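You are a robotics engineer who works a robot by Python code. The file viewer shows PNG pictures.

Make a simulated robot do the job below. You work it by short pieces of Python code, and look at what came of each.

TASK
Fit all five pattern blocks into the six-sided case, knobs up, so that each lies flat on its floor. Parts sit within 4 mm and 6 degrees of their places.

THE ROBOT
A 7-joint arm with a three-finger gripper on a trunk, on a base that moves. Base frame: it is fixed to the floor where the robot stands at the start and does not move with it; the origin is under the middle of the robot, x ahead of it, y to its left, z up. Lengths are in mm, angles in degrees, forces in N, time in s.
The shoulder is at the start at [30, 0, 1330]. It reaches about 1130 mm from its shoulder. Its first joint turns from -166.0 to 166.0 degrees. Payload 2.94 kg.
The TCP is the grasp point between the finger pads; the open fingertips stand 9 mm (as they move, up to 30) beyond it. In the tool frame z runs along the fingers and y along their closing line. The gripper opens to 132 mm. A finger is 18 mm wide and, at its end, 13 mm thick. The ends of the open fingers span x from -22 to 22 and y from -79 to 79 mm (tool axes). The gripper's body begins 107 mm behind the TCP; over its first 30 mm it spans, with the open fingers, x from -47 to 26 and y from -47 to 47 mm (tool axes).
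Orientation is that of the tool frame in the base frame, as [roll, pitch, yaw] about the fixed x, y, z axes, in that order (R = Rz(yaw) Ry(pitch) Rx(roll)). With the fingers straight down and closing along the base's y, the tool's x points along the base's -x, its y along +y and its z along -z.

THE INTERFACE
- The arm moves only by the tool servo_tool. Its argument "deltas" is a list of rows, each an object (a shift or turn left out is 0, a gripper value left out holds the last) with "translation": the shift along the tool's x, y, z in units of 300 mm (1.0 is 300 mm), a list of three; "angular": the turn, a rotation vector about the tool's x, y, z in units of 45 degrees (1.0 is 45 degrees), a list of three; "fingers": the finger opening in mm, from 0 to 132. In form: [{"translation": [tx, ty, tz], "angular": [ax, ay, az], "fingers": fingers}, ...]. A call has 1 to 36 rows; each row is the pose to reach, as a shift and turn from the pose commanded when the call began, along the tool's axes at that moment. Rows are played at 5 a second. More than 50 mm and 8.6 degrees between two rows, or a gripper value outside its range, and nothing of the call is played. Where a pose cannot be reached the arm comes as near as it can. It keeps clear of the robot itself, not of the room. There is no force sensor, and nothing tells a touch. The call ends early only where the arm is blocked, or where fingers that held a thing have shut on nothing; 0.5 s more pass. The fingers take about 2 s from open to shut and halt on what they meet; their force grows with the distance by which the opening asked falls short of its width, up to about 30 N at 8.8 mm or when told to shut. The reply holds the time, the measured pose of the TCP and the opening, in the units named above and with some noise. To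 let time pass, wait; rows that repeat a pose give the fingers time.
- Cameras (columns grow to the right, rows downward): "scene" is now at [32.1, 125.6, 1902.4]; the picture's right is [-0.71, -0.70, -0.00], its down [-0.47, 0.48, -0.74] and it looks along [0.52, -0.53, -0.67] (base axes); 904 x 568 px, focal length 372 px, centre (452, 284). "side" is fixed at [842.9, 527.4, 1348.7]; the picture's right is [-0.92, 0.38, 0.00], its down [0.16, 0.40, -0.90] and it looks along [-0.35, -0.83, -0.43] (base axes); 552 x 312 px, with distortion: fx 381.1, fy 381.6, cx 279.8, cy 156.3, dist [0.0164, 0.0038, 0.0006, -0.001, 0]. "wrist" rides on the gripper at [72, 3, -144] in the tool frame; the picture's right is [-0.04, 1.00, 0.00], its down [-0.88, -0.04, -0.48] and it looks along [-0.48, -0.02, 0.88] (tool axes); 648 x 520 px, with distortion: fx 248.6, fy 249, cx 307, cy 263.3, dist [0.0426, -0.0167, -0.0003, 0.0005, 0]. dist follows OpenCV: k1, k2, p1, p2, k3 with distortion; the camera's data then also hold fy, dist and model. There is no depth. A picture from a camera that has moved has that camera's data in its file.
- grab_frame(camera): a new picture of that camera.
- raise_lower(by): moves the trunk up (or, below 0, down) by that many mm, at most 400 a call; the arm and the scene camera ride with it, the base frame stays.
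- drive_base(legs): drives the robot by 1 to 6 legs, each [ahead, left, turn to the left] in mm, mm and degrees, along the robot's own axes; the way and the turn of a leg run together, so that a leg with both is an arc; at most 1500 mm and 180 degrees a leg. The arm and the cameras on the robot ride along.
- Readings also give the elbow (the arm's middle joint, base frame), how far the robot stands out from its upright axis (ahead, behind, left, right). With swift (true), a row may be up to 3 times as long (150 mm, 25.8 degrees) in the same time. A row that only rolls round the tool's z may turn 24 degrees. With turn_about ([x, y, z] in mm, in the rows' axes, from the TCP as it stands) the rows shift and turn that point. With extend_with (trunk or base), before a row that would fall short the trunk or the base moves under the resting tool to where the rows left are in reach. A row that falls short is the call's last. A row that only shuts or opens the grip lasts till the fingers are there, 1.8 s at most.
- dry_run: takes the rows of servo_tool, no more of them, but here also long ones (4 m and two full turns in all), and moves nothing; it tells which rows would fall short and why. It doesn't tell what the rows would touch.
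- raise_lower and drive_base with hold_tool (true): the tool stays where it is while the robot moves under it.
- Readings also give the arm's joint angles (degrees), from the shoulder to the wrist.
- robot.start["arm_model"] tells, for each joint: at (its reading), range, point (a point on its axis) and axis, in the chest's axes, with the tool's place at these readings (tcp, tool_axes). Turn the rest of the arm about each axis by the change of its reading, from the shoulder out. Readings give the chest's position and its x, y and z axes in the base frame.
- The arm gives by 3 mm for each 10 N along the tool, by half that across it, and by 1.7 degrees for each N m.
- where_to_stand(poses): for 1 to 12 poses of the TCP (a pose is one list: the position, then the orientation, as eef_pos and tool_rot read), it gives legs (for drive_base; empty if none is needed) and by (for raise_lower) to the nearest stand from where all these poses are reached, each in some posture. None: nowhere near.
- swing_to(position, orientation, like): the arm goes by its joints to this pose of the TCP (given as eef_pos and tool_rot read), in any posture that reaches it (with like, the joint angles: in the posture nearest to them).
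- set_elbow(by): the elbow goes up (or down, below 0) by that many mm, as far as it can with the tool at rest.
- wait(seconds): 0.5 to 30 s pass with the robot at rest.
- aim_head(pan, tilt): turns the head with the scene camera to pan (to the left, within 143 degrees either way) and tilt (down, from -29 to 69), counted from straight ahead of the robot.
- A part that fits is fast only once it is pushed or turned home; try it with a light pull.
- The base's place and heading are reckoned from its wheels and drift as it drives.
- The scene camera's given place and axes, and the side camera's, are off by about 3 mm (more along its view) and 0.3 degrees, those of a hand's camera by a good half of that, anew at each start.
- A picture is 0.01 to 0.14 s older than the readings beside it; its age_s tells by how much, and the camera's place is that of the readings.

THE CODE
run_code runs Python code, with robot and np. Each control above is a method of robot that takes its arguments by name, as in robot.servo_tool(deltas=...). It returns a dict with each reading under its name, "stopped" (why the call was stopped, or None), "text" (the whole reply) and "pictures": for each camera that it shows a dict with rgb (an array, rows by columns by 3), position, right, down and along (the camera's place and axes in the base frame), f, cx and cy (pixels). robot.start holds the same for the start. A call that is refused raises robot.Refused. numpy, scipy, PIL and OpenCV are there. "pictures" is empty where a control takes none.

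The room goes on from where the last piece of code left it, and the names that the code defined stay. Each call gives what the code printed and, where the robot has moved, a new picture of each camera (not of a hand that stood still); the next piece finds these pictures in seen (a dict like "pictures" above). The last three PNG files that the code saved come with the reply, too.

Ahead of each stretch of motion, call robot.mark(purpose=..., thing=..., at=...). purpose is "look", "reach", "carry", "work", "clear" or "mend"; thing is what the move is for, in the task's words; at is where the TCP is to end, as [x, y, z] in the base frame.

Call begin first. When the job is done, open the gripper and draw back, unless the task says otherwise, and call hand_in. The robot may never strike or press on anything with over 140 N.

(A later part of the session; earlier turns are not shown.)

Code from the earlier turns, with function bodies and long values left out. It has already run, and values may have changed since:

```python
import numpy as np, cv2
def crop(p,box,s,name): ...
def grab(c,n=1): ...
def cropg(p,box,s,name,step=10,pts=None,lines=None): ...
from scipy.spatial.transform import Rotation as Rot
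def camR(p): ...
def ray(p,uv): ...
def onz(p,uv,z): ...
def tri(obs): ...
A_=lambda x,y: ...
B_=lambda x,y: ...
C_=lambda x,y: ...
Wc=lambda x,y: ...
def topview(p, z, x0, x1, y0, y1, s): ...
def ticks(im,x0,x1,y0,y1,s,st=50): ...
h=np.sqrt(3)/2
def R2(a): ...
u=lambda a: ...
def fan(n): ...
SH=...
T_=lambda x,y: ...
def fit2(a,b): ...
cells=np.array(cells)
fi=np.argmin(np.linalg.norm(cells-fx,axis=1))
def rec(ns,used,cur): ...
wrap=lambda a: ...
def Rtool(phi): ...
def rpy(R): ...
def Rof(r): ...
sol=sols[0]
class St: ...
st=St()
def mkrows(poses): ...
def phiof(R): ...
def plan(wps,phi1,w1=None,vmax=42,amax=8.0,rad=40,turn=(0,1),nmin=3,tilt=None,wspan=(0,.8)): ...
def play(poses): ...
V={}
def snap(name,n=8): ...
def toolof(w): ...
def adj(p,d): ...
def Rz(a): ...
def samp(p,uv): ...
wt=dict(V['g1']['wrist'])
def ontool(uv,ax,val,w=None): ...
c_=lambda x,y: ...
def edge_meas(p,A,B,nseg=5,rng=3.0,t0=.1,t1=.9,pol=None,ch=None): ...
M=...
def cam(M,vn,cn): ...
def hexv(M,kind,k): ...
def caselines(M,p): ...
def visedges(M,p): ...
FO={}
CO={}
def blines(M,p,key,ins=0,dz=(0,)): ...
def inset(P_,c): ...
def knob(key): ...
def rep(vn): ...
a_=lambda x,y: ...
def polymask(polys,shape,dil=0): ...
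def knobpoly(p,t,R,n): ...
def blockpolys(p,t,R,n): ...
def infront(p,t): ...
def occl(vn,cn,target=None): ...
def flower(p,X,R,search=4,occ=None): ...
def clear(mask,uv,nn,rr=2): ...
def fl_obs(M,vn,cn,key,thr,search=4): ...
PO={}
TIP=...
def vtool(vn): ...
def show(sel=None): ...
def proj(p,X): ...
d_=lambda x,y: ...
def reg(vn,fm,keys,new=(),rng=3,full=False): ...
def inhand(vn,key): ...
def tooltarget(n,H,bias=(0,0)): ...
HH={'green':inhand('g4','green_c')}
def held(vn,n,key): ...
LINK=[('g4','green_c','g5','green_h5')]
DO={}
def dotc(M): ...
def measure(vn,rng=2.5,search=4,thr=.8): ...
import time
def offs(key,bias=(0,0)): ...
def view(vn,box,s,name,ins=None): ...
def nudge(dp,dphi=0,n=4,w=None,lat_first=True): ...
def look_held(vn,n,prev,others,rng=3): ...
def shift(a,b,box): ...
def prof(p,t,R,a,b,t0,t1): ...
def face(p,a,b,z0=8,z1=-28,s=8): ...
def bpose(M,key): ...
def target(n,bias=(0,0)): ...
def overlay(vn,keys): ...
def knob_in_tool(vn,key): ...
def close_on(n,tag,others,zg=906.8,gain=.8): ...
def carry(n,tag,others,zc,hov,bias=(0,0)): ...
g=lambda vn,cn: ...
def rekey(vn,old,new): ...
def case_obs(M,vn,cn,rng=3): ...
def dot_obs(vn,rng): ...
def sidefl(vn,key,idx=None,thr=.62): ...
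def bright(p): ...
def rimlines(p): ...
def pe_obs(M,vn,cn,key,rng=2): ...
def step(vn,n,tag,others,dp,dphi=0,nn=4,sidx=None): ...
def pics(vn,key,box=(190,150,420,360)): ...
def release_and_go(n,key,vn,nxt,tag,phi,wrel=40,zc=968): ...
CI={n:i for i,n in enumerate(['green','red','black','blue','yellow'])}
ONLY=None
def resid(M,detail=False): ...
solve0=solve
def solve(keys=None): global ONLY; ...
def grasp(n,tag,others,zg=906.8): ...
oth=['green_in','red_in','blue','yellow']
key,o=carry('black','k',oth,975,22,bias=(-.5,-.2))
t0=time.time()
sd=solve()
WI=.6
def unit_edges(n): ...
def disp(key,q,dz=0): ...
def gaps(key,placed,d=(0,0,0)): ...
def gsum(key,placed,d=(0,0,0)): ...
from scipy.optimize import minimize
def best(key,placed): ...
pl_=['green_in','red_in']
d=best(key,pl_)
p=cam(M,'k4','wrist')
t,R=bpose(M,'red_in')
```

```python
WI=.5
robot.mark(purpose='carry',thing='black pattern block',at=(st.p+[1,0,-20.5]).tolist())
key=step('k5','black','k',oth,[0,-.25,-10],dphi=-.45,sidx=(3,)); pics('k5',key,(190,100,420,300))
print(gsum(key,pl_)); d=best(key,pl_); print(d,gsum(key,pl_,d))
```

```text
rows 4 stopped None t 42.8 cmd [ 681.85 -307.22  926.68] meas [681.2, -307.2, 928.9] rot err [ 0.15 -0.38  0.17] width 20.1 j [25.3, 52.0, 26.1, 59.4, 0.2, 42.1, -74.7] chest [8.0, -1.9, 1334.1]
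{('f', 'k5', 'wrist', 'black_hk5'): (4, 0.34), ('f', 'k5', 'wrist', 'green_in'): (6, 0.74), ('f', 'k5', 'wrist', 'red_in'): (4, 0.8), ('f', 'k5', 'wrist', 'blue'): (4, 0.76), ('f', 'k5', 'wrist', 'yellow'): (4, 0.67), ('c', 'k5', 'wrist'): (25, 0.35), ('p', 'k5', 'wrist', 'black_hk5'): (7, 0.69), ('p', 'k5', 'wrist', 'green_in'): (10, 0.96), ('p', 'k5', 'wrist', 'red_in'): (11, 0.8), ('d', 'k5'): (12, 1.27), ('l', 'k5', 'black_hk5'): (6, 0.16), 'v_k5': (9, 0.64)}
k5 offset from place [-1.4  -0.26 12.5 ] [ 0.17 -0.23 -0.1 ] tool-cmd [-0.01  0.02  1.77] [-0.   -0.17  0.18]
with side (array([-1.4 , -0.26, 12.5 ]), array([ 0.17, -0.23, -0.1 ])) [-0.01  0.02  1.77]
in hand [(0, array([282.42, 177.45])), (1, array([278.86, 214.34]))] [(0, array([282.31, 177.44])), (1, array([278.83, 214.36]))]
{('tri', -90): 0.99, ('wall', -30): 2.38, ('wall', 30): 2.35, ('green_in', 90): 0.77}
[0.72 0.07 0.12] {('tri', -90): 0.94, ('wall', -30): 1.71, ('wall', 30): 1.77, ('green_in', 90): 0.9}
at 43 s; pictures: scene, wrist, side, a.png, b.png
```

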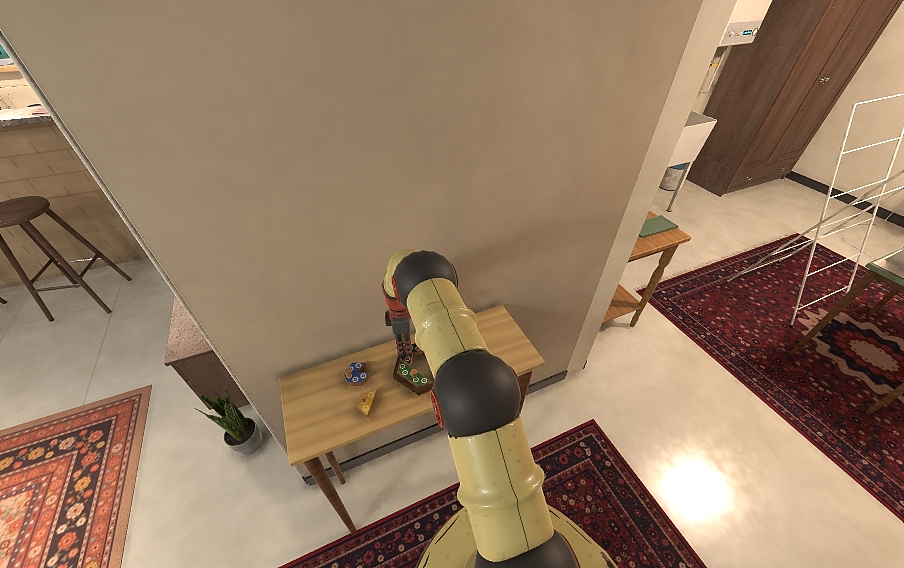

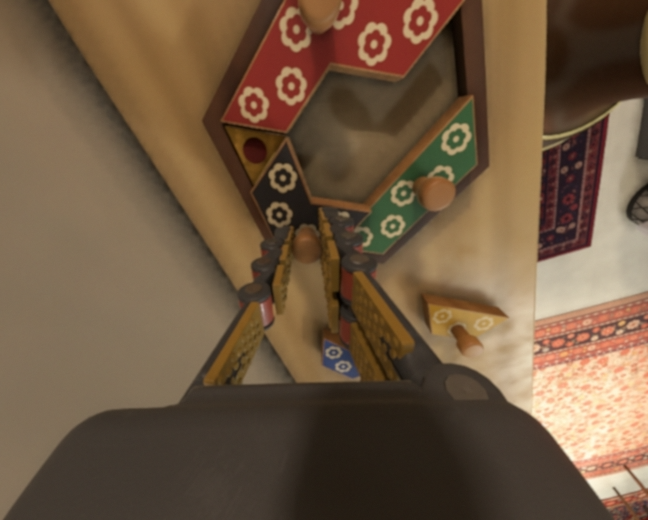

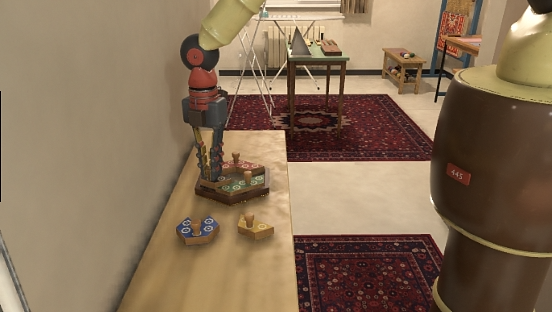

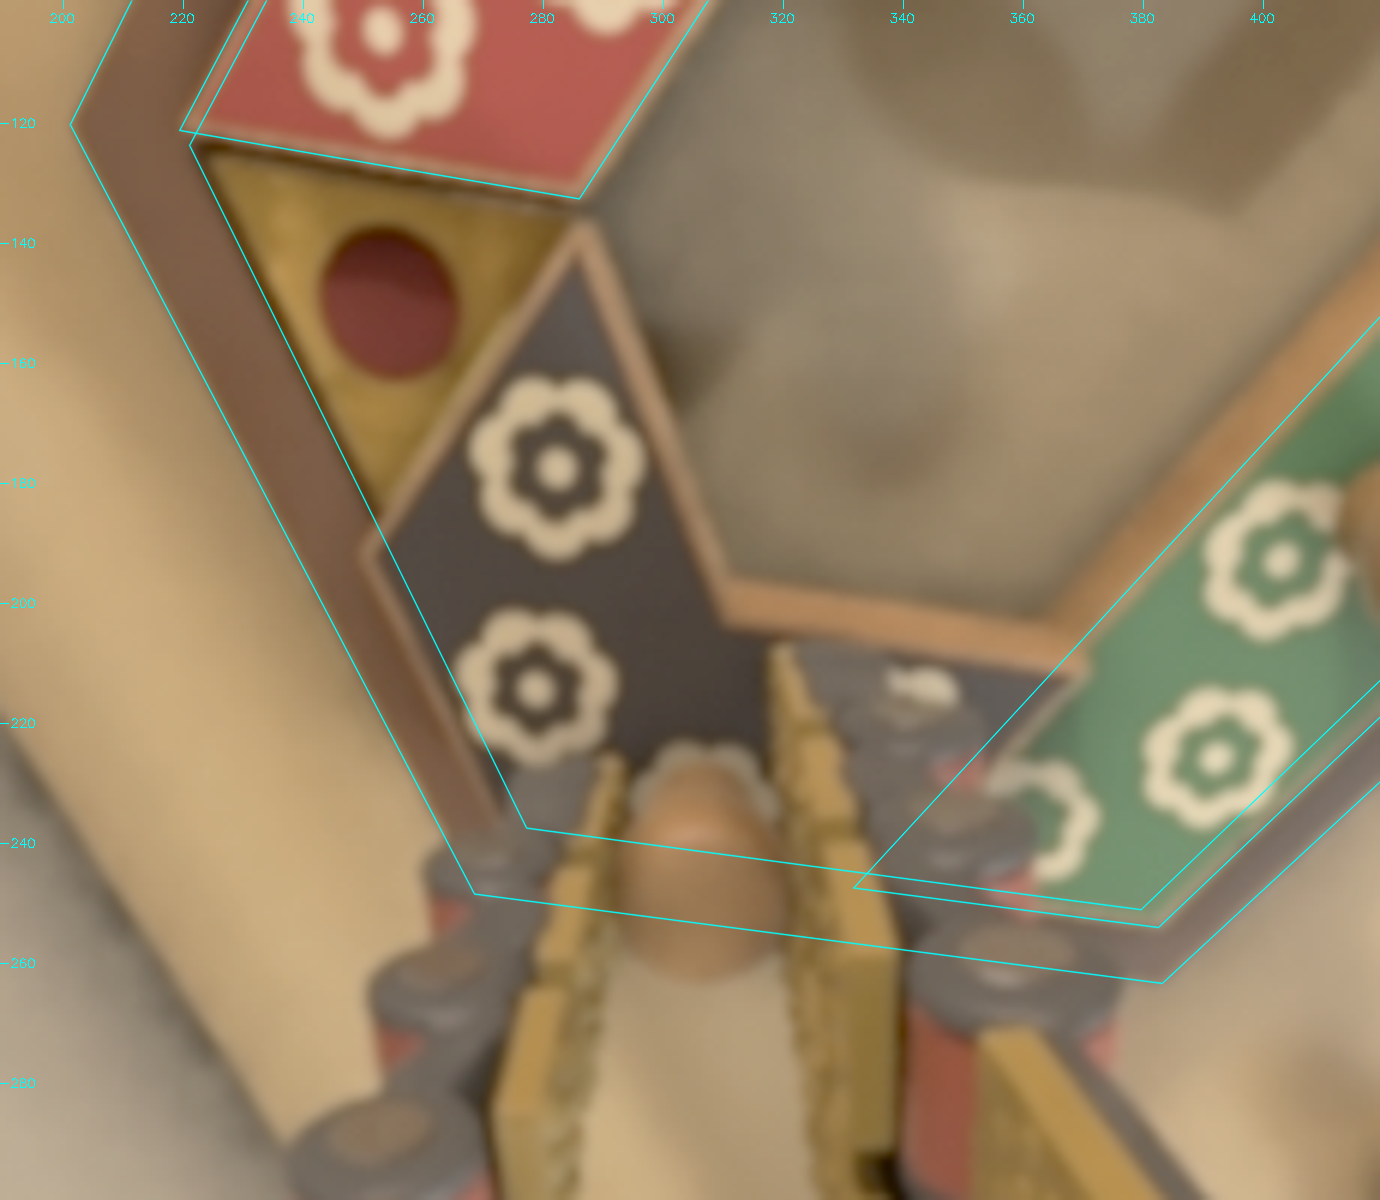

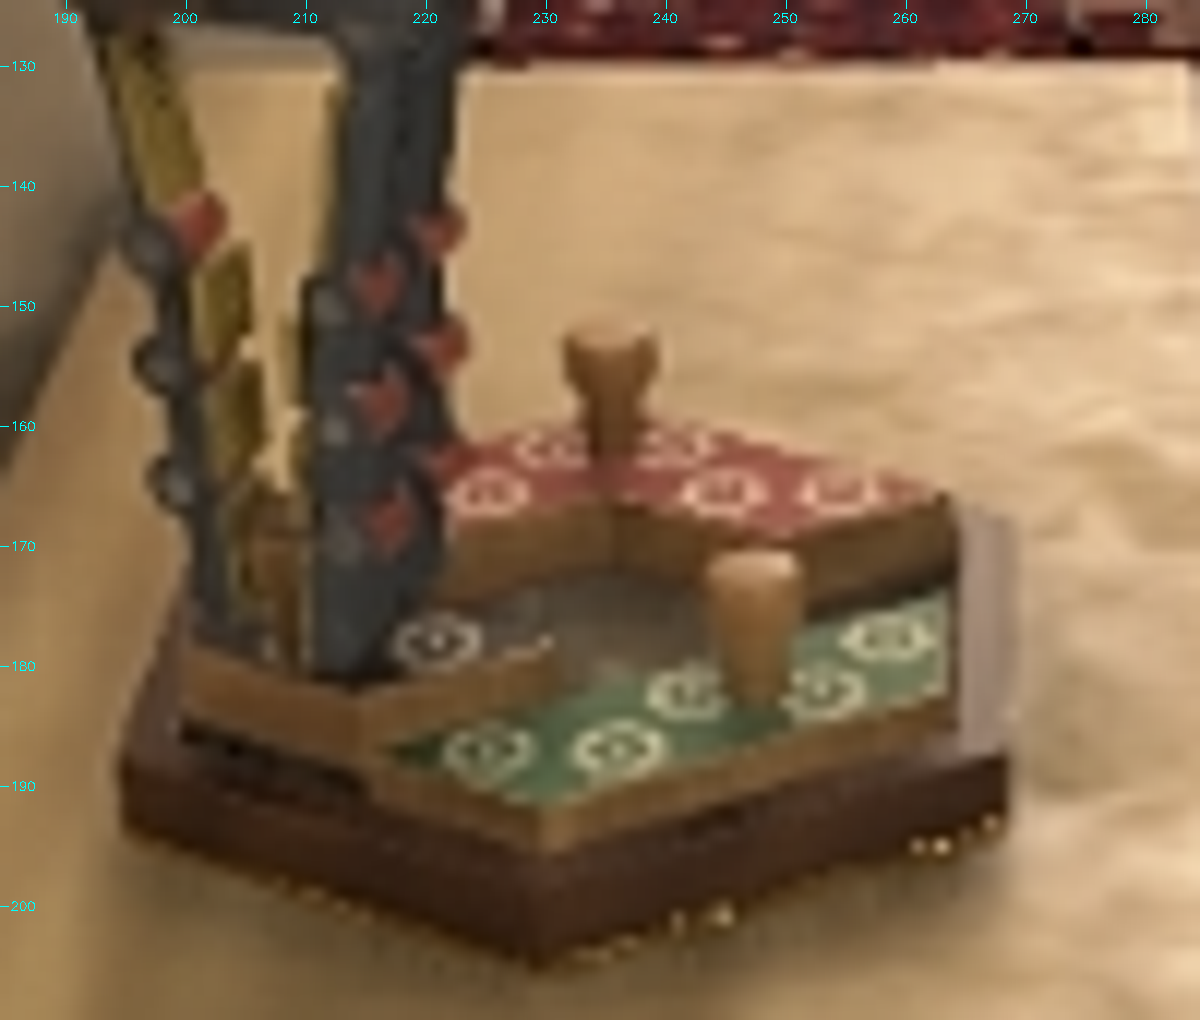

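```python
key=step('k6','black','k',oth,[.8,.3,-8.5],sidx=(3,)); o=offs(key); print(gsum(key,pl_))
if o[0][2]<6 and np.abs(o[1][:2]).max()<1:
    d=np.array([.75,.15,-.7])-o[0]
    key=step('k7','black','k',oth,d,nn=3,sidx=(3,)); print(gsum(key,pl_))
pics(key.split('_h')[1],key,(190,100,420,300))
```

```text
rows 4 stopped None t 44.2 cmd [ 682.65 -306.92  918.18] meas [684.4, -307.3, 919.4] rot err [ 0.15 -0.38  0.17] width 20.1 j [25.2, 53.1, 26.0, 58.6, 0.2, 41.8, -74.6] chest [8.1, -2.0, 1334.1]
{('f', 'k6', 'wrist', 'black_hk6'): (4, 0.31), ('f', 'k6', 'wrist', 'green_in'): (6, 0.8), ('f', 'k6', 'wrist', 'red_in'): (4, 0.58), ('f', 'k6', 'wrist', 'blue'): (4, 0.66), ('f', 'k6', 'wrist', 'yellow'): (4, 0.77), ('c', 'k6', 'wrist'): (24, 0.37), ('p', 'k6', 'wrist', 'black_hk6'): (7, 0.68), ('p', 'k6', 'wrist', 'green_in'): (10, 1.04), ('p', 'k6', 'wrist', 'red_in'): (10, 0.8), ('d', 'k6'): (12, 0.77), ('l', 'k6', 'black_hk6'): (6, 0.16), 'v_k6': (9, 0.57)}
k6 offset from place [0.69 0.43 3.05] [ 0.19 -0.23 -0.11] tool-cmd [1.26 0.4  0.82] [-0.   -0.18  0.18]
with side (array([0.67, 0.43, 3.05]), array([ 0.18, -0.23, -0.09])) [1.26 0.4  0.82]
in hand [(0, array([282.42, 177.45])), (1, array([278.87, 214.34]))] [(0, array([282.31, 177.44])), (1, array([278.83, 214.36]))]
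{('tri', -90): 1.37, ('wall', -30): 0.7, ('wall', 30): 0.29, ('green_in', 90): 0.39}
rows 3 stopped None t 45.1 cmd [ 682.72 -307.2   914.44] meas [684.0, -307.4, 916.3] rot err [ 0.15 -0.38  0.17] width 20.1 j [25.3, 53.4, 26.1, 58.5, 0.2, 41.7, -74.6] chest [7.9, -2.0, 1334.1]
{('f', 'k7', 'wrist', 'black_hk7'): (4, 0.32), ('f', 'k7', 'wrist', 'green_in'): (6, 0.69), ('f', 'k7', 'wrist', 'red_in'): (4, 0.56), ('f', 'k7', 'wrist', 'blue'): (4, 0.76), ('f', 'k7', 'wrist', 'yellow'): (4, 0.42), ('c', 'k7', 'wrist'): (24, 0.33), ('p', 'k7', 'wrist', 'black_hk7'): (7, 0.5), ('p', 'k7', 'wrist', 'green_in'): (10, 1.01), ('p', 'k7', 'wrist', 'red_in'): (10, 0.83), ('d', 'k7'): (12, 0.89), ('l', 'k7', 'black_hk7'): (6, 0.12), 'v_k7': (9, 0.6)}
k7 offset from place [ 0.12 -0.41  0.47] [ 0.2  -0.21 -0.12] tool-cmd [ 0.61 -0.16  1.97] [-0.   -0.19  0.17]
with side (array([ 0.12, -0.4 ,  0.42]), array([ 0.18, -0.24, -0.12])) [ 0.61 -0.16  1.96]
in hand [(0, array([282.43, 177.45])), (1, array([278.87, 214.34]))] [(0, array([282.31, 177.44])), (1, array([278.83, 214.36]))]
{('tri', -90): 0.63, ('wall', -30): 0.91, ('wall', 30): 1.23, ('green_in', 90): 1.12}
at 45 s; pictures: scene, wrist, side, a.png, b.png
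```

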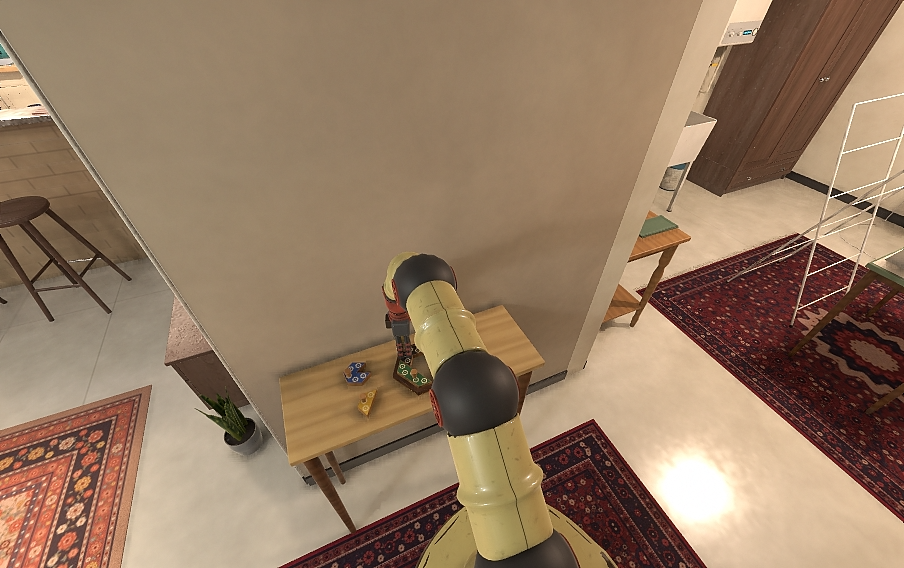

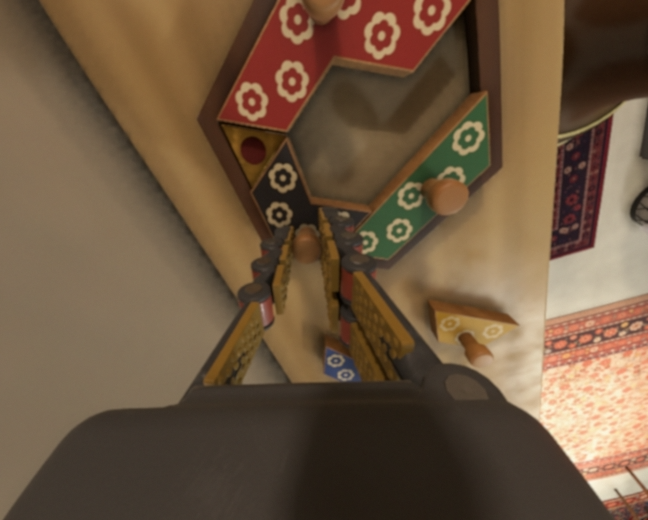

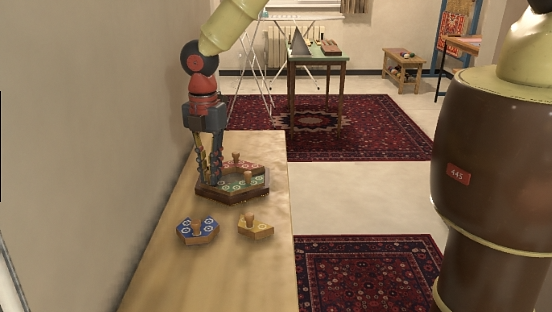

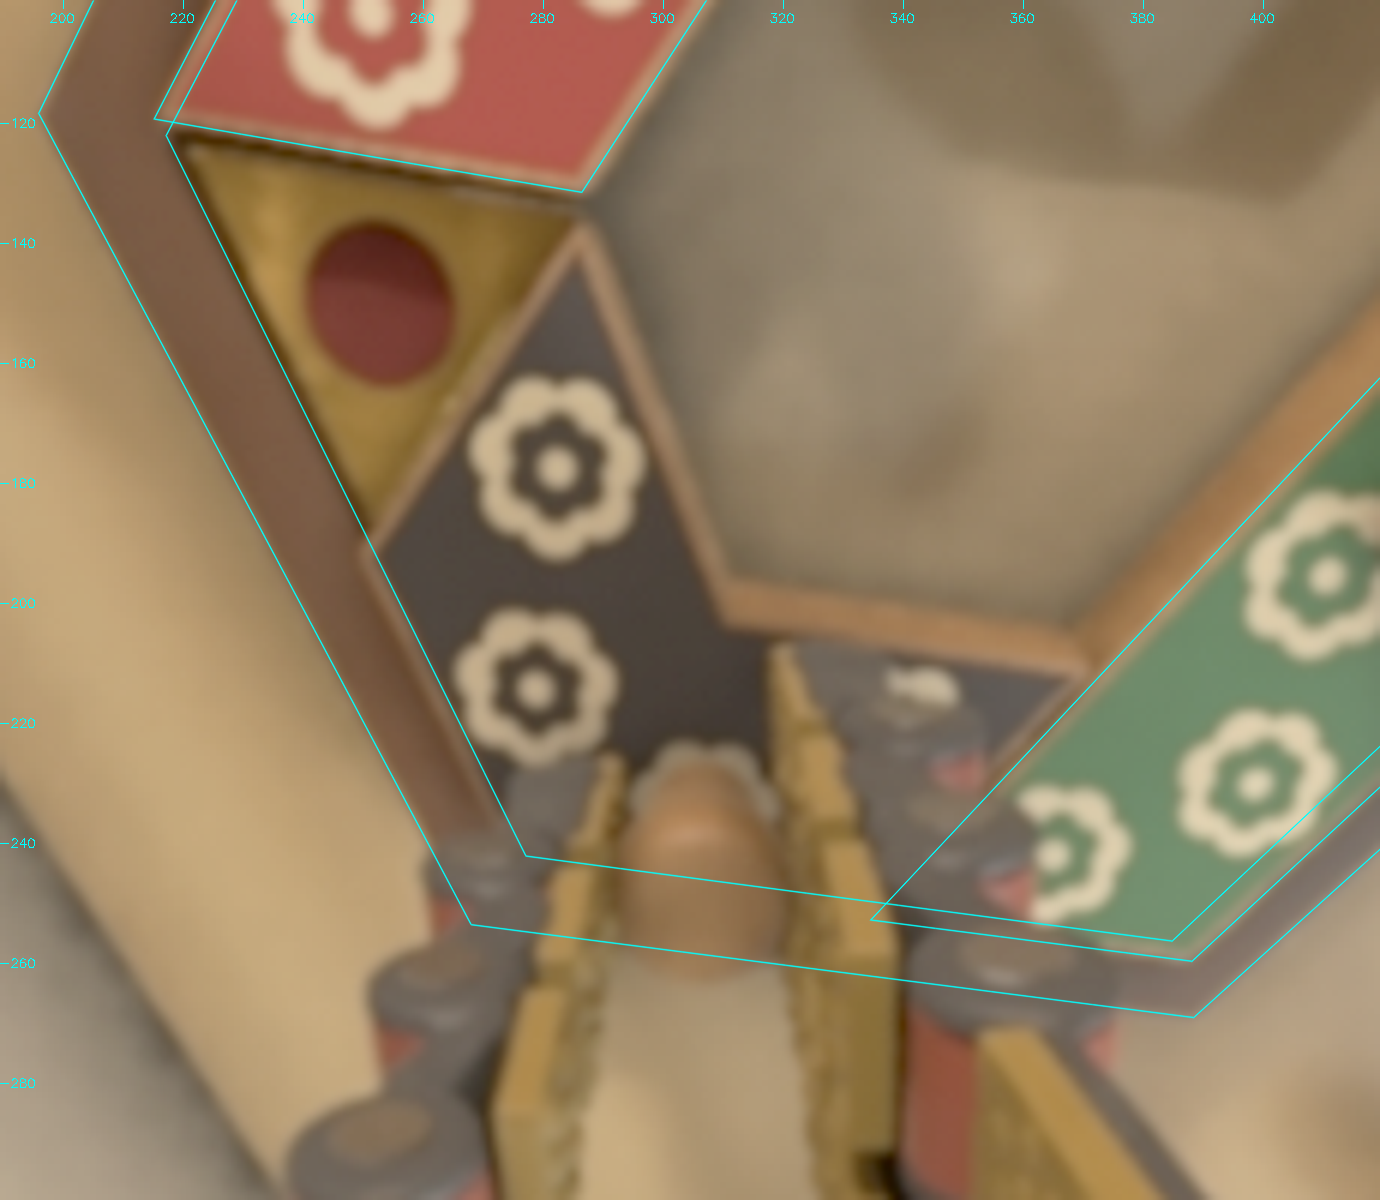

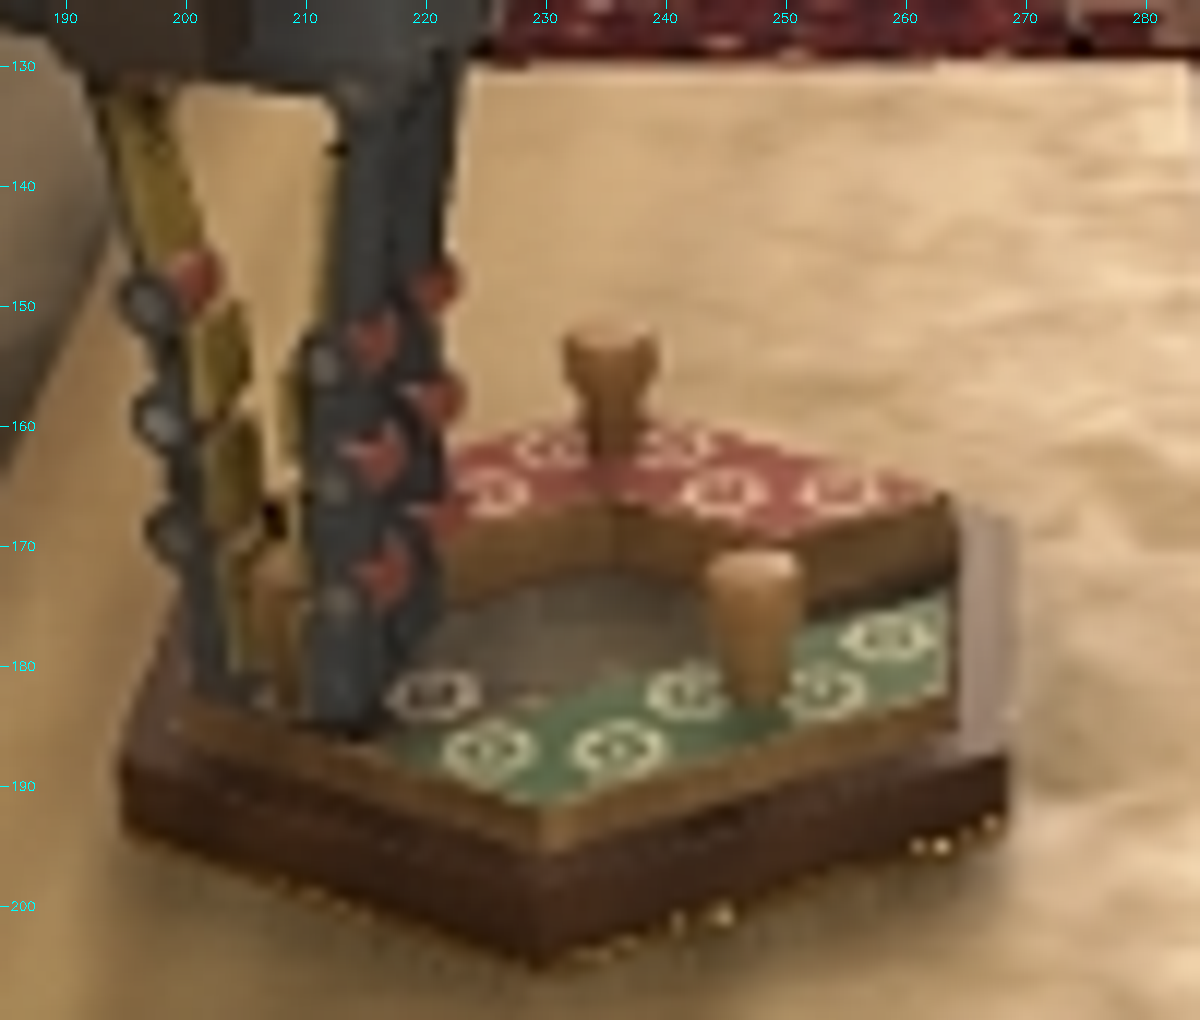

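```python
def release_and_go(n,key,nxt,tag,phi,wrel=40,zc=965,seat=None):
    robot.mark(purpose='clear',thing=n+' pattern block',at=[float(st.p[0]),float(st.p[1]),zc])
    q=st.p+(seat if seat is not None else 0)
    r=play(([(q,st.R,None)]*2 if seat is not None else [])+[(q,st.R,wrel)]); assert r['width']>wrel-4
    M[n+'_in']=M[key][[0,1,3]].copy()
    k=knob(nxt); robot.mark(purpose='reach',thing=nxt+' pattern block',at=[float(k[0]),float(k[1]),906.8])
    q=k[:2]+[-.2,.6]
    r=play(plan([(st.p[0],st.p[1],zc+4),(*q,zc),(*q,934)],phi,40,turn=(.2,.9),rad=26,tilt=(-.05,.25,0),wspan=(.25,.7)))
    snap(tag+'1'); M['v_'+tag+'1']=np.zeros(6); rep(tag+'1')
release_and_go('black',key,'blue','b',237,seat=np.array([.5,.2,-1.0]))
overlay('b1',['green_in','red_in','blue','black_in','yellow'])
```

```text
rows 3 stopped None t 46.4 cmd [ 683.22 -307.    913.44] meas [684.3, -307.2, 916.1] rot err [ 0.22 -0.31  0.17] width 39.8 j [25.3, 53.5, 26.0, 58.4, 0.2, 41.9, -74.6] chest [7.9, -2.0, 1334.1]
rows 10 stopped None t 49.5 cmd [ 754.64 -127.45  934.  ] meas [754.3, -130.0, 934.9] rot err [ 0.13 -0.3  -0.1 ] width 39.8 j [10.2, 53.4, 24.7, 57.2, 0.0, 44.2, -67.2] chest [9.0, 0.9, 1334.3]
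b1 tool [ 753.91 -131.13  934.61] phi 236.94 err [-0.73 -3.68  0.61] [-0.06 -0.28 -0.06] tilt [-0.11 -0.03  0.  ]
at 50 s; pictures: scene, wrist, side, b.png, a.png
```

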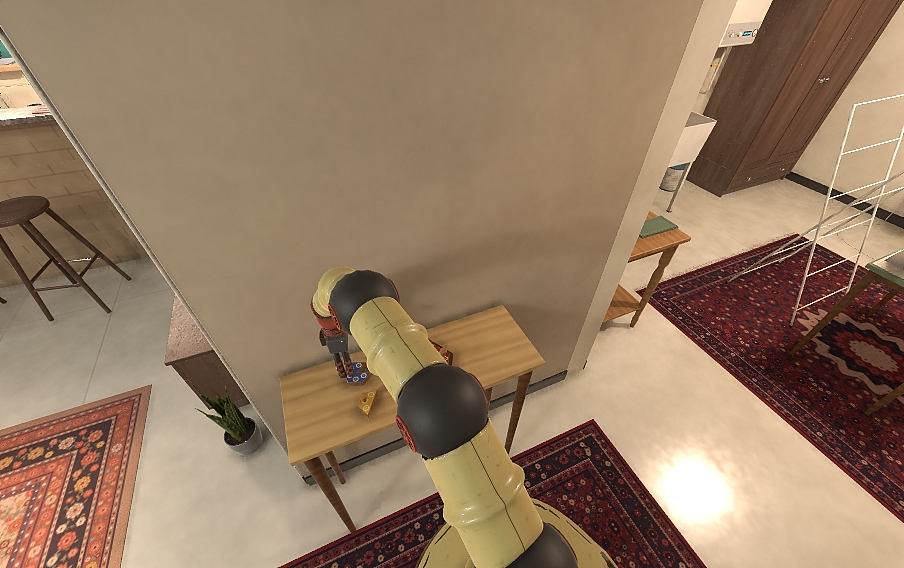

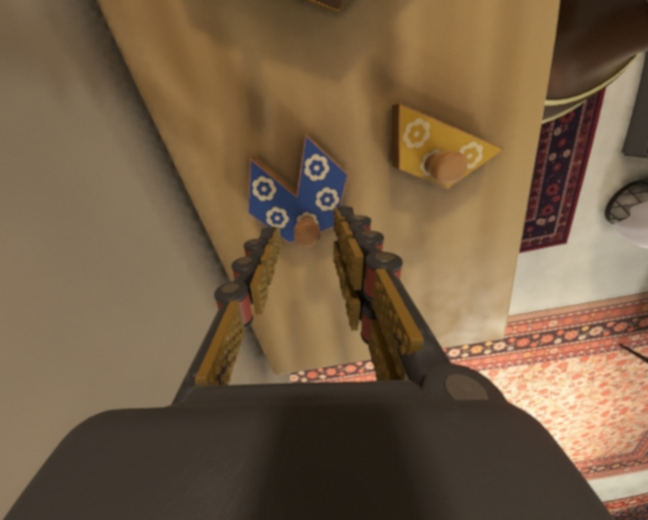

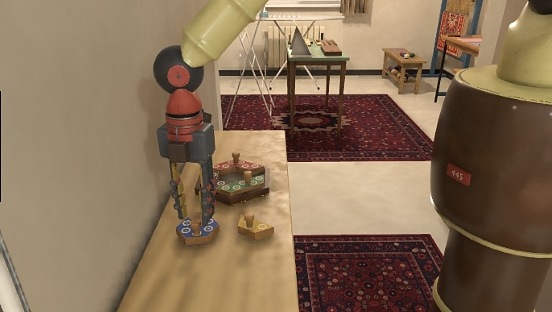

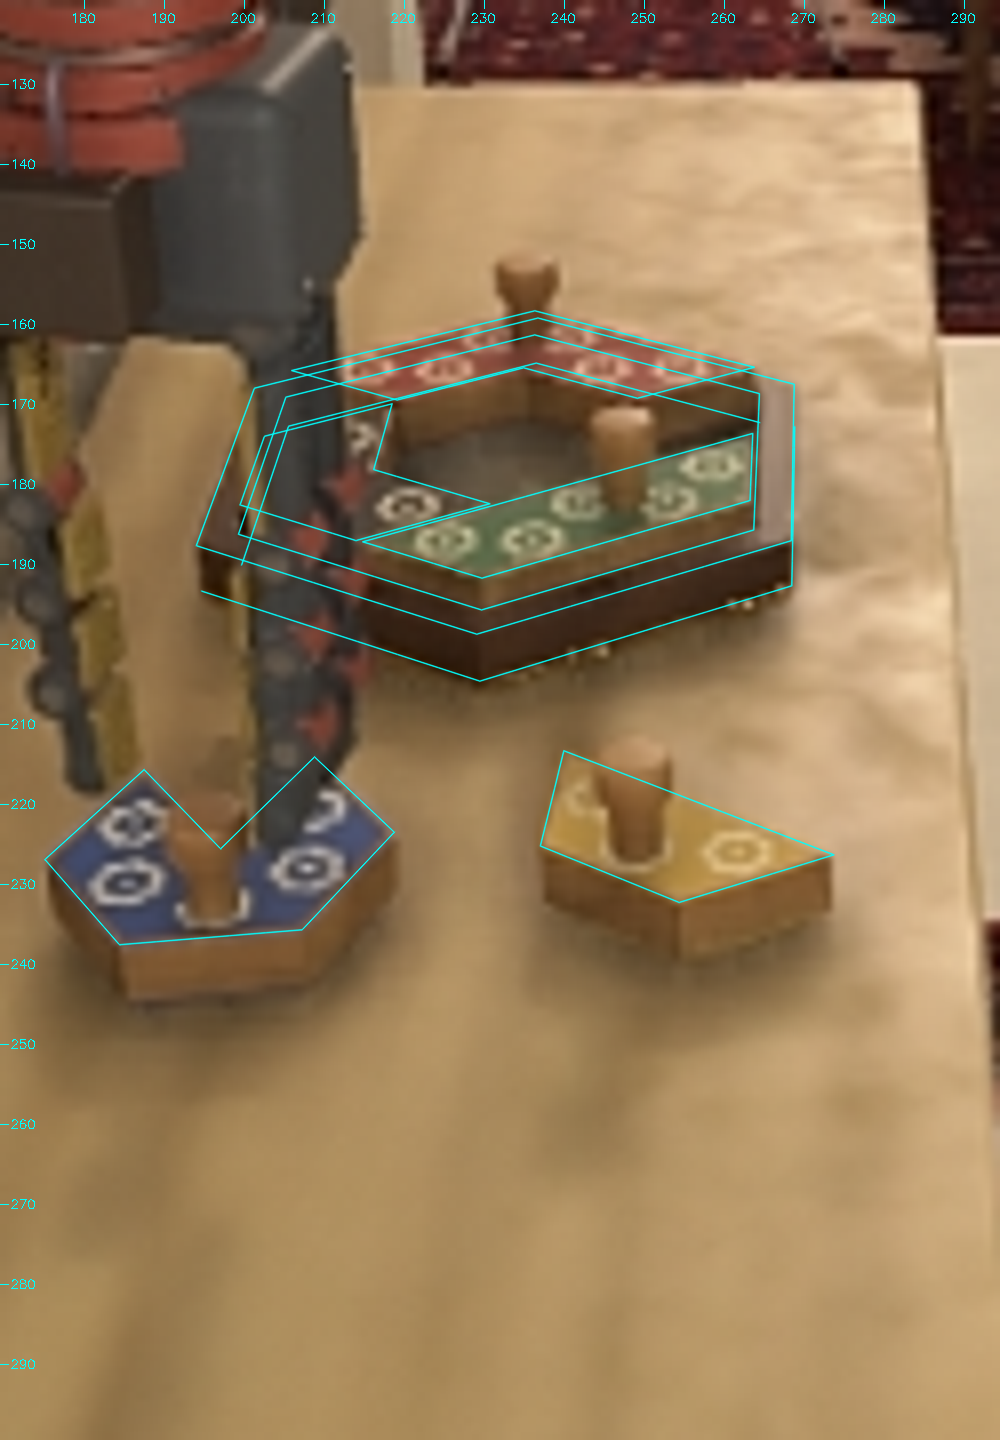

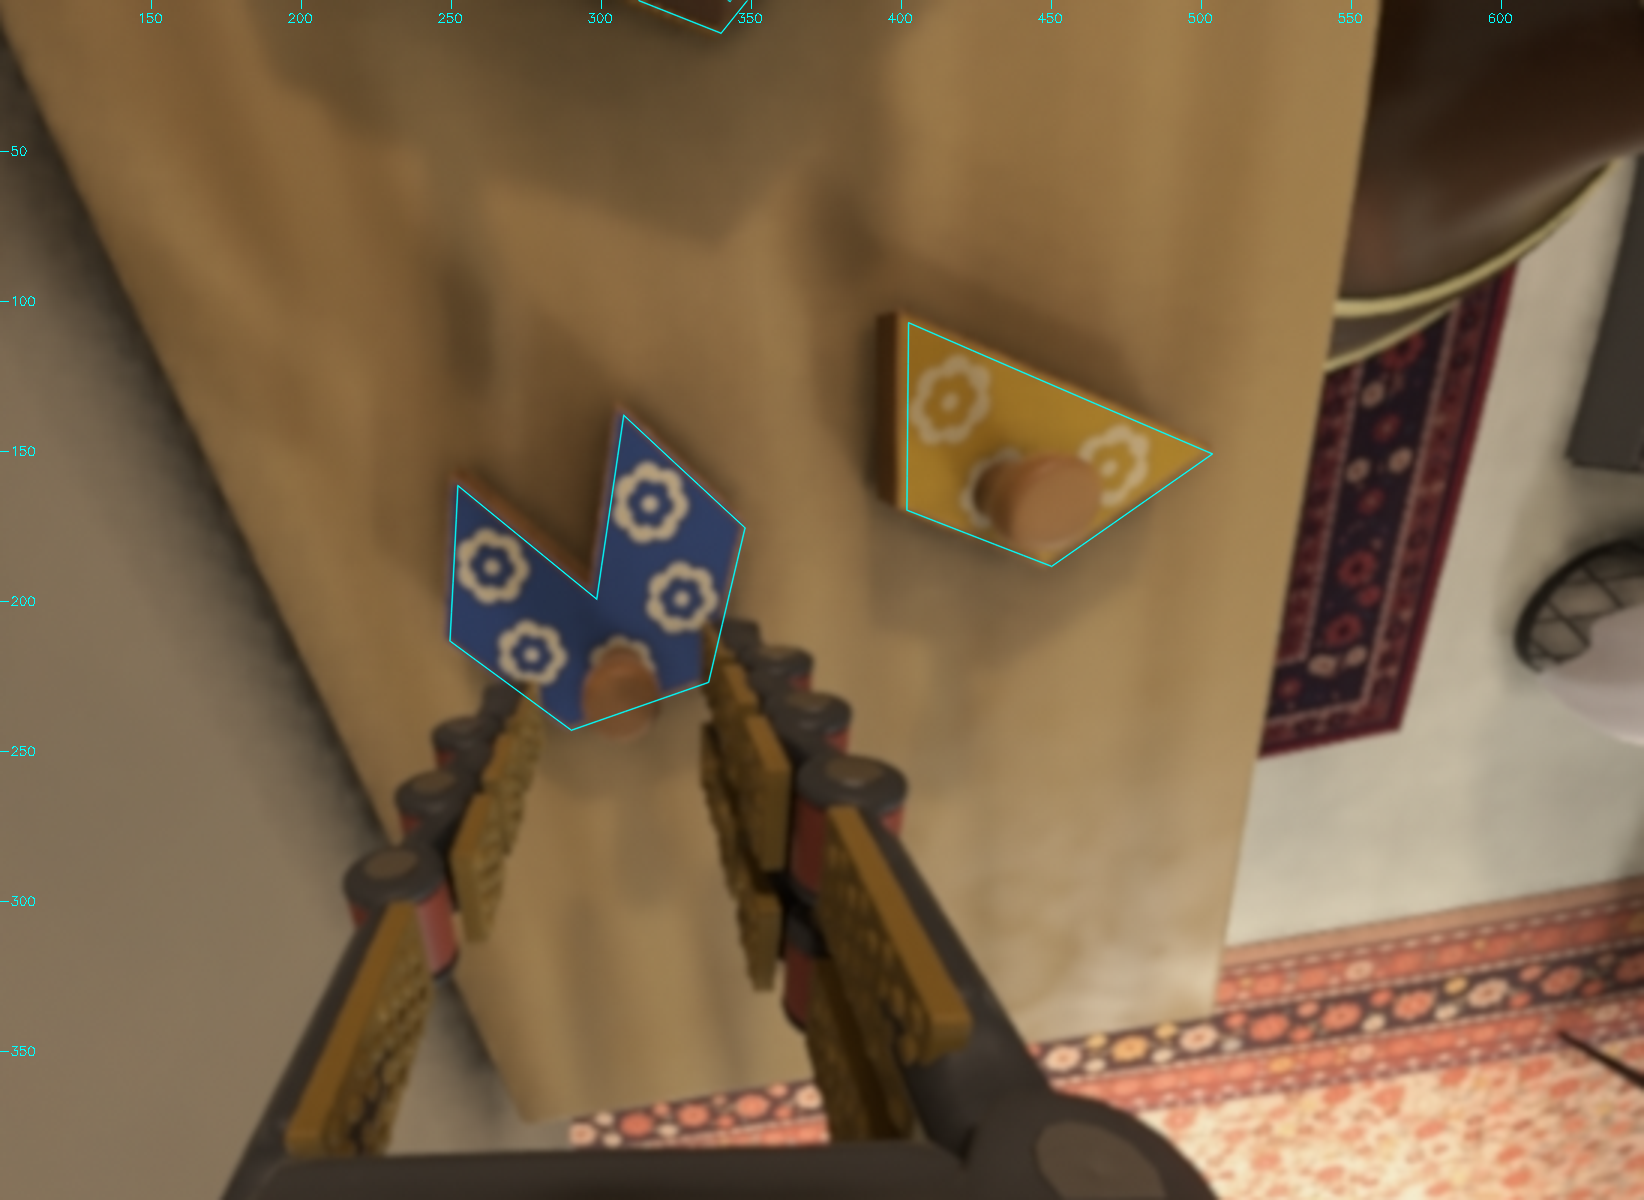

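```python
oth=['green_in','red_in','black_in','yellow']; pl_=oth[:3]
grasp('blue','b',oth)
view('b3',(200,100,420,290),6,'a.png')
```

```text
{('f', 'b1', 'wrist', 'blue'): (8, 0.52), ('f', 'b1', 'wrist', 'yellow'): (4, 0.64), ('p', 'b1', 'wrist', 'blue'): (10, 0.91), ('p', 'b1', 'wrist', 'yellow'): (8, 0.43), 'v_b1': (9, 0.92)}
to go [  0.59   0.75 -28.7 ]
rows 4 stopped None t 50.8 cmd [ 755.23 -126.7   905.3 ] meas [754.2, -127.1, 907.2] rot err [ 0.13 -0.3  -0.1 ] width 39.8 j [9.9, 56.3, 24.7, 55.5, 0.0, 43.0, -66.9] chest [9.1, 0.9, 1334.4]
{('f', 'b2', 'wrist', 'blue'): (6, 0.96), ('f', 'b2', 'wrist', 'yellow'): (2, 0.52), ('p', 'b2', 'wrist', 'blue'): (10, 1.68), ('p', 'b2', 'wrist', 'yellow'): (9, 0.7), 'v_b2': (9, 0.73)}
knob in tool [ 1.11 -0.63 38.82]
err before [-0.28  0.08  2.43] to go [-0.08 -1.39 -0.93]
rows 1 stopped None t 51.9 cmd [ 755.23 -126.7   905.3 ] meas [754.4, -127.0, 906.7] rot err [ 0.13 -0.3  -0.1 ] width 19.9 j [9.9, 56.5, 24.7, 55.4, 0.0, 43.0, -66.8] chest [8.9, 0.9, 1334.3]
{('f', 'b3', 'wrist', 'blue_c'): (6, 1.3), ('f', 'b3', 'wrist', 'yellow'): (2, 0.17), ('p', 'b3', 'wrist', 'blue_c'): (10, 1.41), ('p', 'b3', 'wrist', 'yellow'): (9, 0.65), 'v_b3': (9, 0.65)}
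held [ 1.27 -0.1  38.29] [-0.11  0.39  0.57] err after [-0.1  0.4  1.9]
at 52 s; pictures: scene, wrist, side, a.png
```

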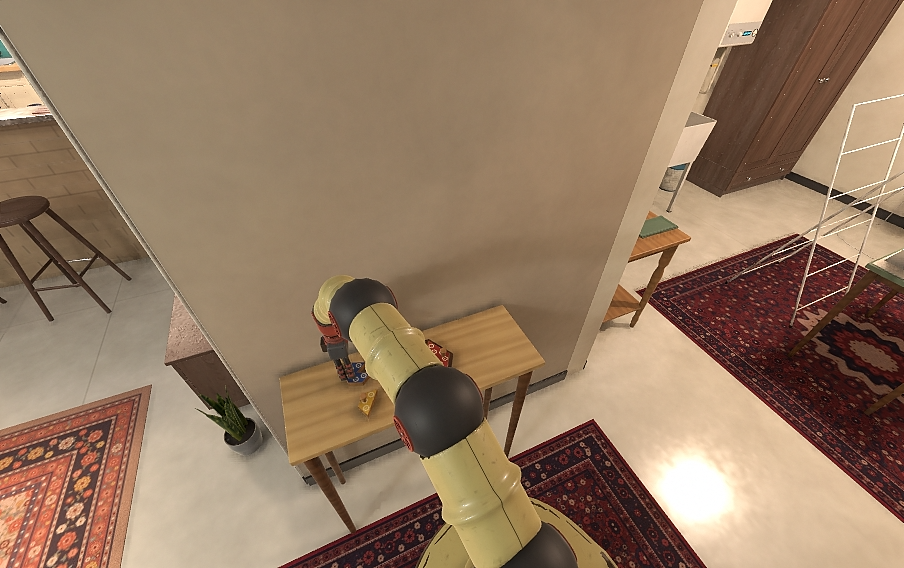

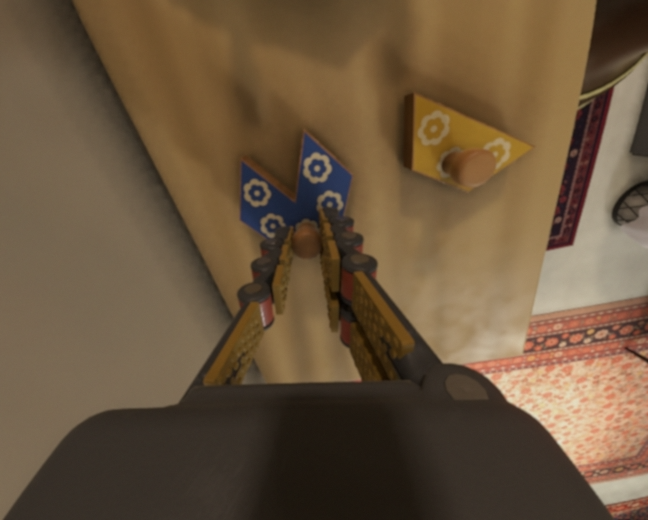

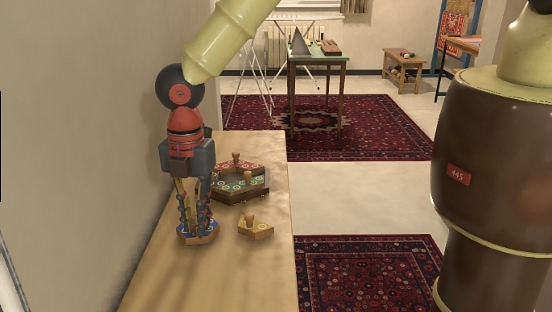

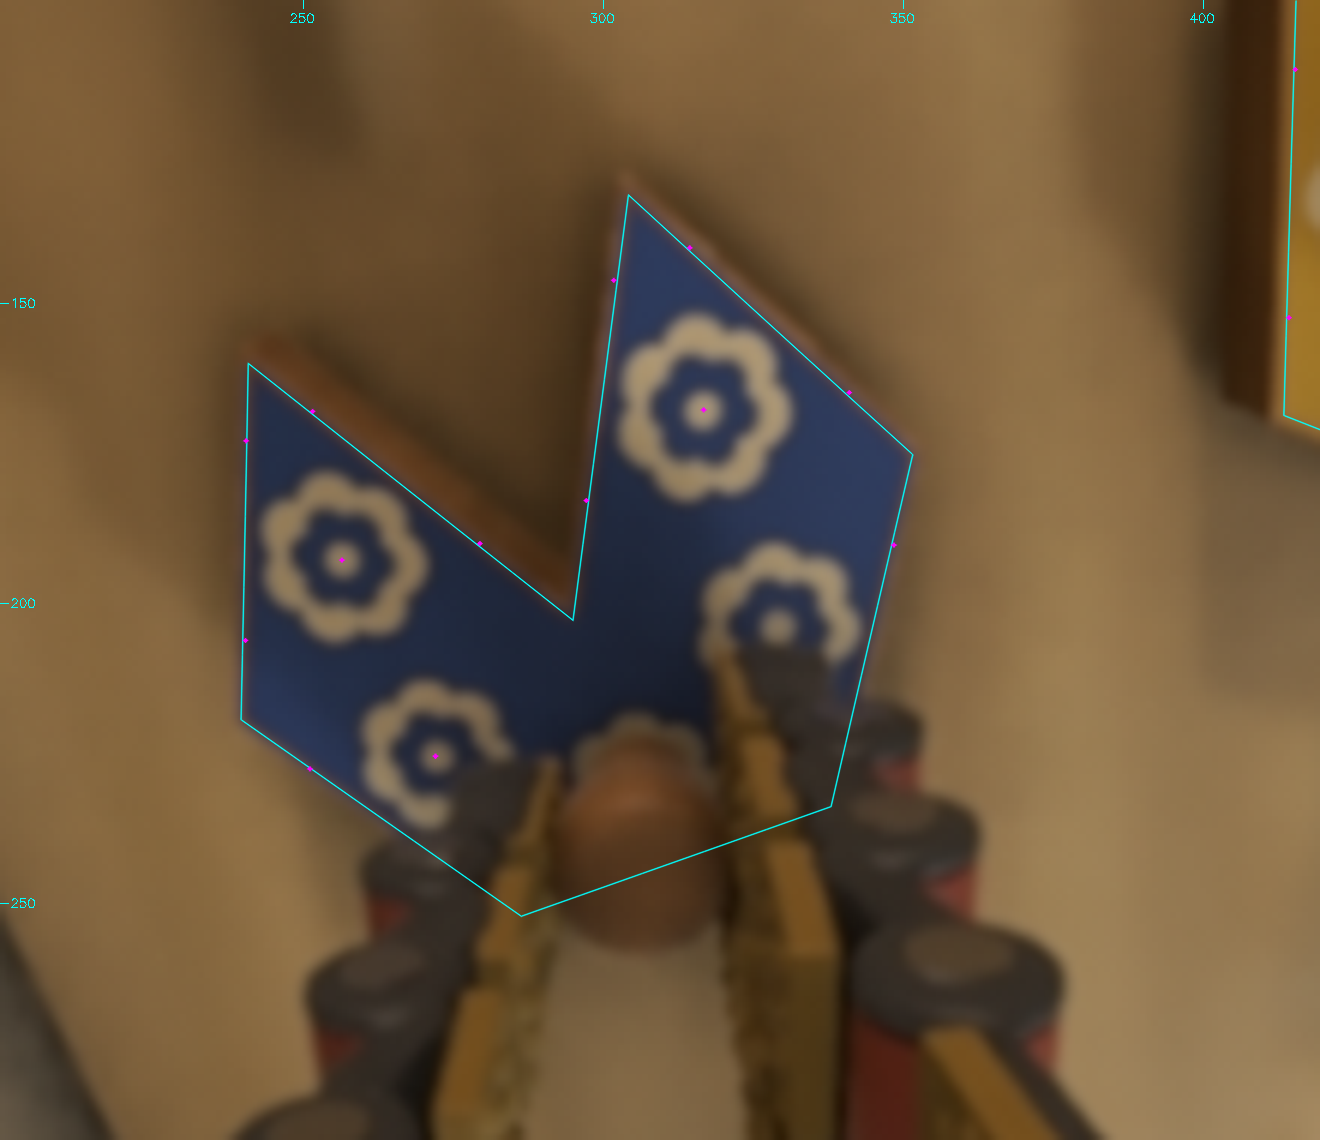

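```python
key,o=carry('blue','b',oth,980,23,bias=(-.2,-.4))
reg('b4','shut',[key]+oth,[key,'black_in'],rng=2)
sidefl('b1','black_in',(3,))
print(fl_obs(M,'b4','side',key,.5))
for k in PO:
    if k[2].startswith('blue') and k[0] not in('b1','b2','b3','b4'): PO[k]=[]
t0=time.time(); sd=solve(); print(time.time()-t0); HH['blue']=inhand('b3','blue_c')
for k in('he','s','ztop','rise','case','ca','pi',key): print(k,M[k],sd[k])
for k in [key]+pl_: print(k,offs(k))
show('b4'); print(vtool('b4')[0]-st.p)
print(gsum(key,pl_)); d=best(key,pl_); print(d,gsum(key,pl_,d))
view('b4',(140,60,480,340),4,'a.png')
p=cam(M,'b4','side');cropg(p,(185,125,285,210),12,'b.png',lines=blines(M,p,key,.7))
```

```text
place [ 643.8  -339.67  917.  ] 139.71752710817375
rows 17 stopped None t 56.4 cmd [ 643.1  -339.37  938.5 ] meas [642.3, -337.1, 941.2] rot err [-0.09 -0.04  0.18] width 19.9 j [28.8, 47.6, 28.1, 63.6, -0.2, 40.4, 11.3] chest [7.1, -2.6, 1333.5]
{('f', 'b4', 'wrist', 'blue_hb4'): (6, 0.7), ('f', 'b4', 'wrist', 'green_in'): (10, 1.33), ('f', 'b4', 'wrist', 'red_in'): (6, 0.91), ('f', 'b4', 'wrist', 'black_in'): (2, 10.08), ('c', 'b4', 'wrist'): (31, 1.44), ('p', 'b4', 'wrist', 'blue_hb4'): (10, 0.79), ('p', 'b4', 'wrist', 'green_in'): (11, 1.11), ('p', 'b4', 'wrist', 'red_in'): (6, 0.31), ('p', 'b4', 'wrist', 'black_in'): (3, 2.64), ('l', 'b4', 'blue_hb4'): (6, 0.19), 'v_b4': (9, 0.5)}
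b4 offset from place [-1.19  2.1  23.87] [-0.05  0.12  0.29] tool-cmd [-0.26  2.26  2.33] [ 0.03 -0.03  0.2 ]
{('f', 'b4', 'wrist', 'blue_hb4'): (6, 0.7), ('f', 'b4', 'wrist', 'green_in'): (10, 1.28), ('f', 'b4', 'wrist', 'red_in'): (6, 0.69), ('f', 'b4', 'wrist', 'black_in'): (2, 0.13), ('c', 'b4', 'wrist'): (31, 1.42), ('p', 'b4', 'wrist', 'blue_hb4'): (10, 0.79), ('p', 'b4', 'wrist', 'green_in'): (11, 1.28), ('p', 'b4', 'wrist', 'red_in'): (6, 0.35), ('p', 'b4', 'wrist', 'black_in'): (3, 0.5), ('l', 'b4', 'blue_hb4'): (6, 0.19), 'v_b4': (9, 0.43)}
[(4, array([237.85, 169.83]), 0.7156660556793213)]
25.93676257133484
he [ 0.77 -1.19  0.06 -0.36 -0.21 -0.05] [0.19 0.44 0.83 0.03 0.03 0.04]
s [46.03] [0.04]
ztop [868.84] [0.95]
rise [9.73] [0.13]
case [ 618.04 -328.88    8.45] [0.2  0.2  0.06]
ca [80.38 92.18] [0.08 0.09]
pi [1.64 1.81 2.14 1.48 1.8 ] [0.03 0.02 0.06 0.05 0.08]
blue_hb4 [ 616.75 -326.68  902.86  188.78   -0.06    0.12] [0.21 0.21 1.   0.12 0.25 0.25]
blue_hb4 (array([-1.23,  2.35, 24.25]), array([-0.06,  0.12,  0.33]))
green_in (array([-0.54, -0.23,  0.  ]), array([0.  , 0.  , 0.15]))
red_in (array([-0.9 , -0.61,  0.  ]), array([ 0.  ,  0.  , -0.02]))
black_in (array([0.57, 0.7 , 0.  ]), array([ 0.  ,  0.  , -0.79]))
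{('f', 'b4', 'wrist', 'blue_hb4'): (6, 0.72), ('f', 'b4', 'wrist', 'green_in'): (10, 1.22), ('f', 'b4', 'wrist', 'red_in'): (6, 0.69), ('f', 'b4', 'wrist', 'black_in'): (2, 0.19), ('c', 'b4', 'wrist'): (31, 1.3), ('p', 'b4', 'wrist', 'blue_hb4'): (10, 0.76), ('p', 'b4', 'wrist', 'green_in'): (11, 1.17), ('p', 'b4', 'wrist', 'red_in'): (6, 0.49), ('p', 'b4', 'wrist', 'black_in'): (3, 0.44), ('l', 'b4', 'blue_hb4'): (6, 0.22), 'v_b4': (9, 0.36)}
[-0.38  2.21  2.22]
{('red_in', -150): 2.25, ('red_in', -90): 3.7, ('black_in', -30): 2.23, ('black_in', 30): 1.43, ('green_in', 90): -1.55}
[ 0.48 -2.63 -0.4 ] {('red_in', -150): 1.27, ('red_in', -90): 1.31, ('black_in', -30): 0.98, ('black_in', 30): 2.69, ('green_in', 90): 0.95}
at 56 s; pictures: scene, wrist, side, a.png, b.png
```

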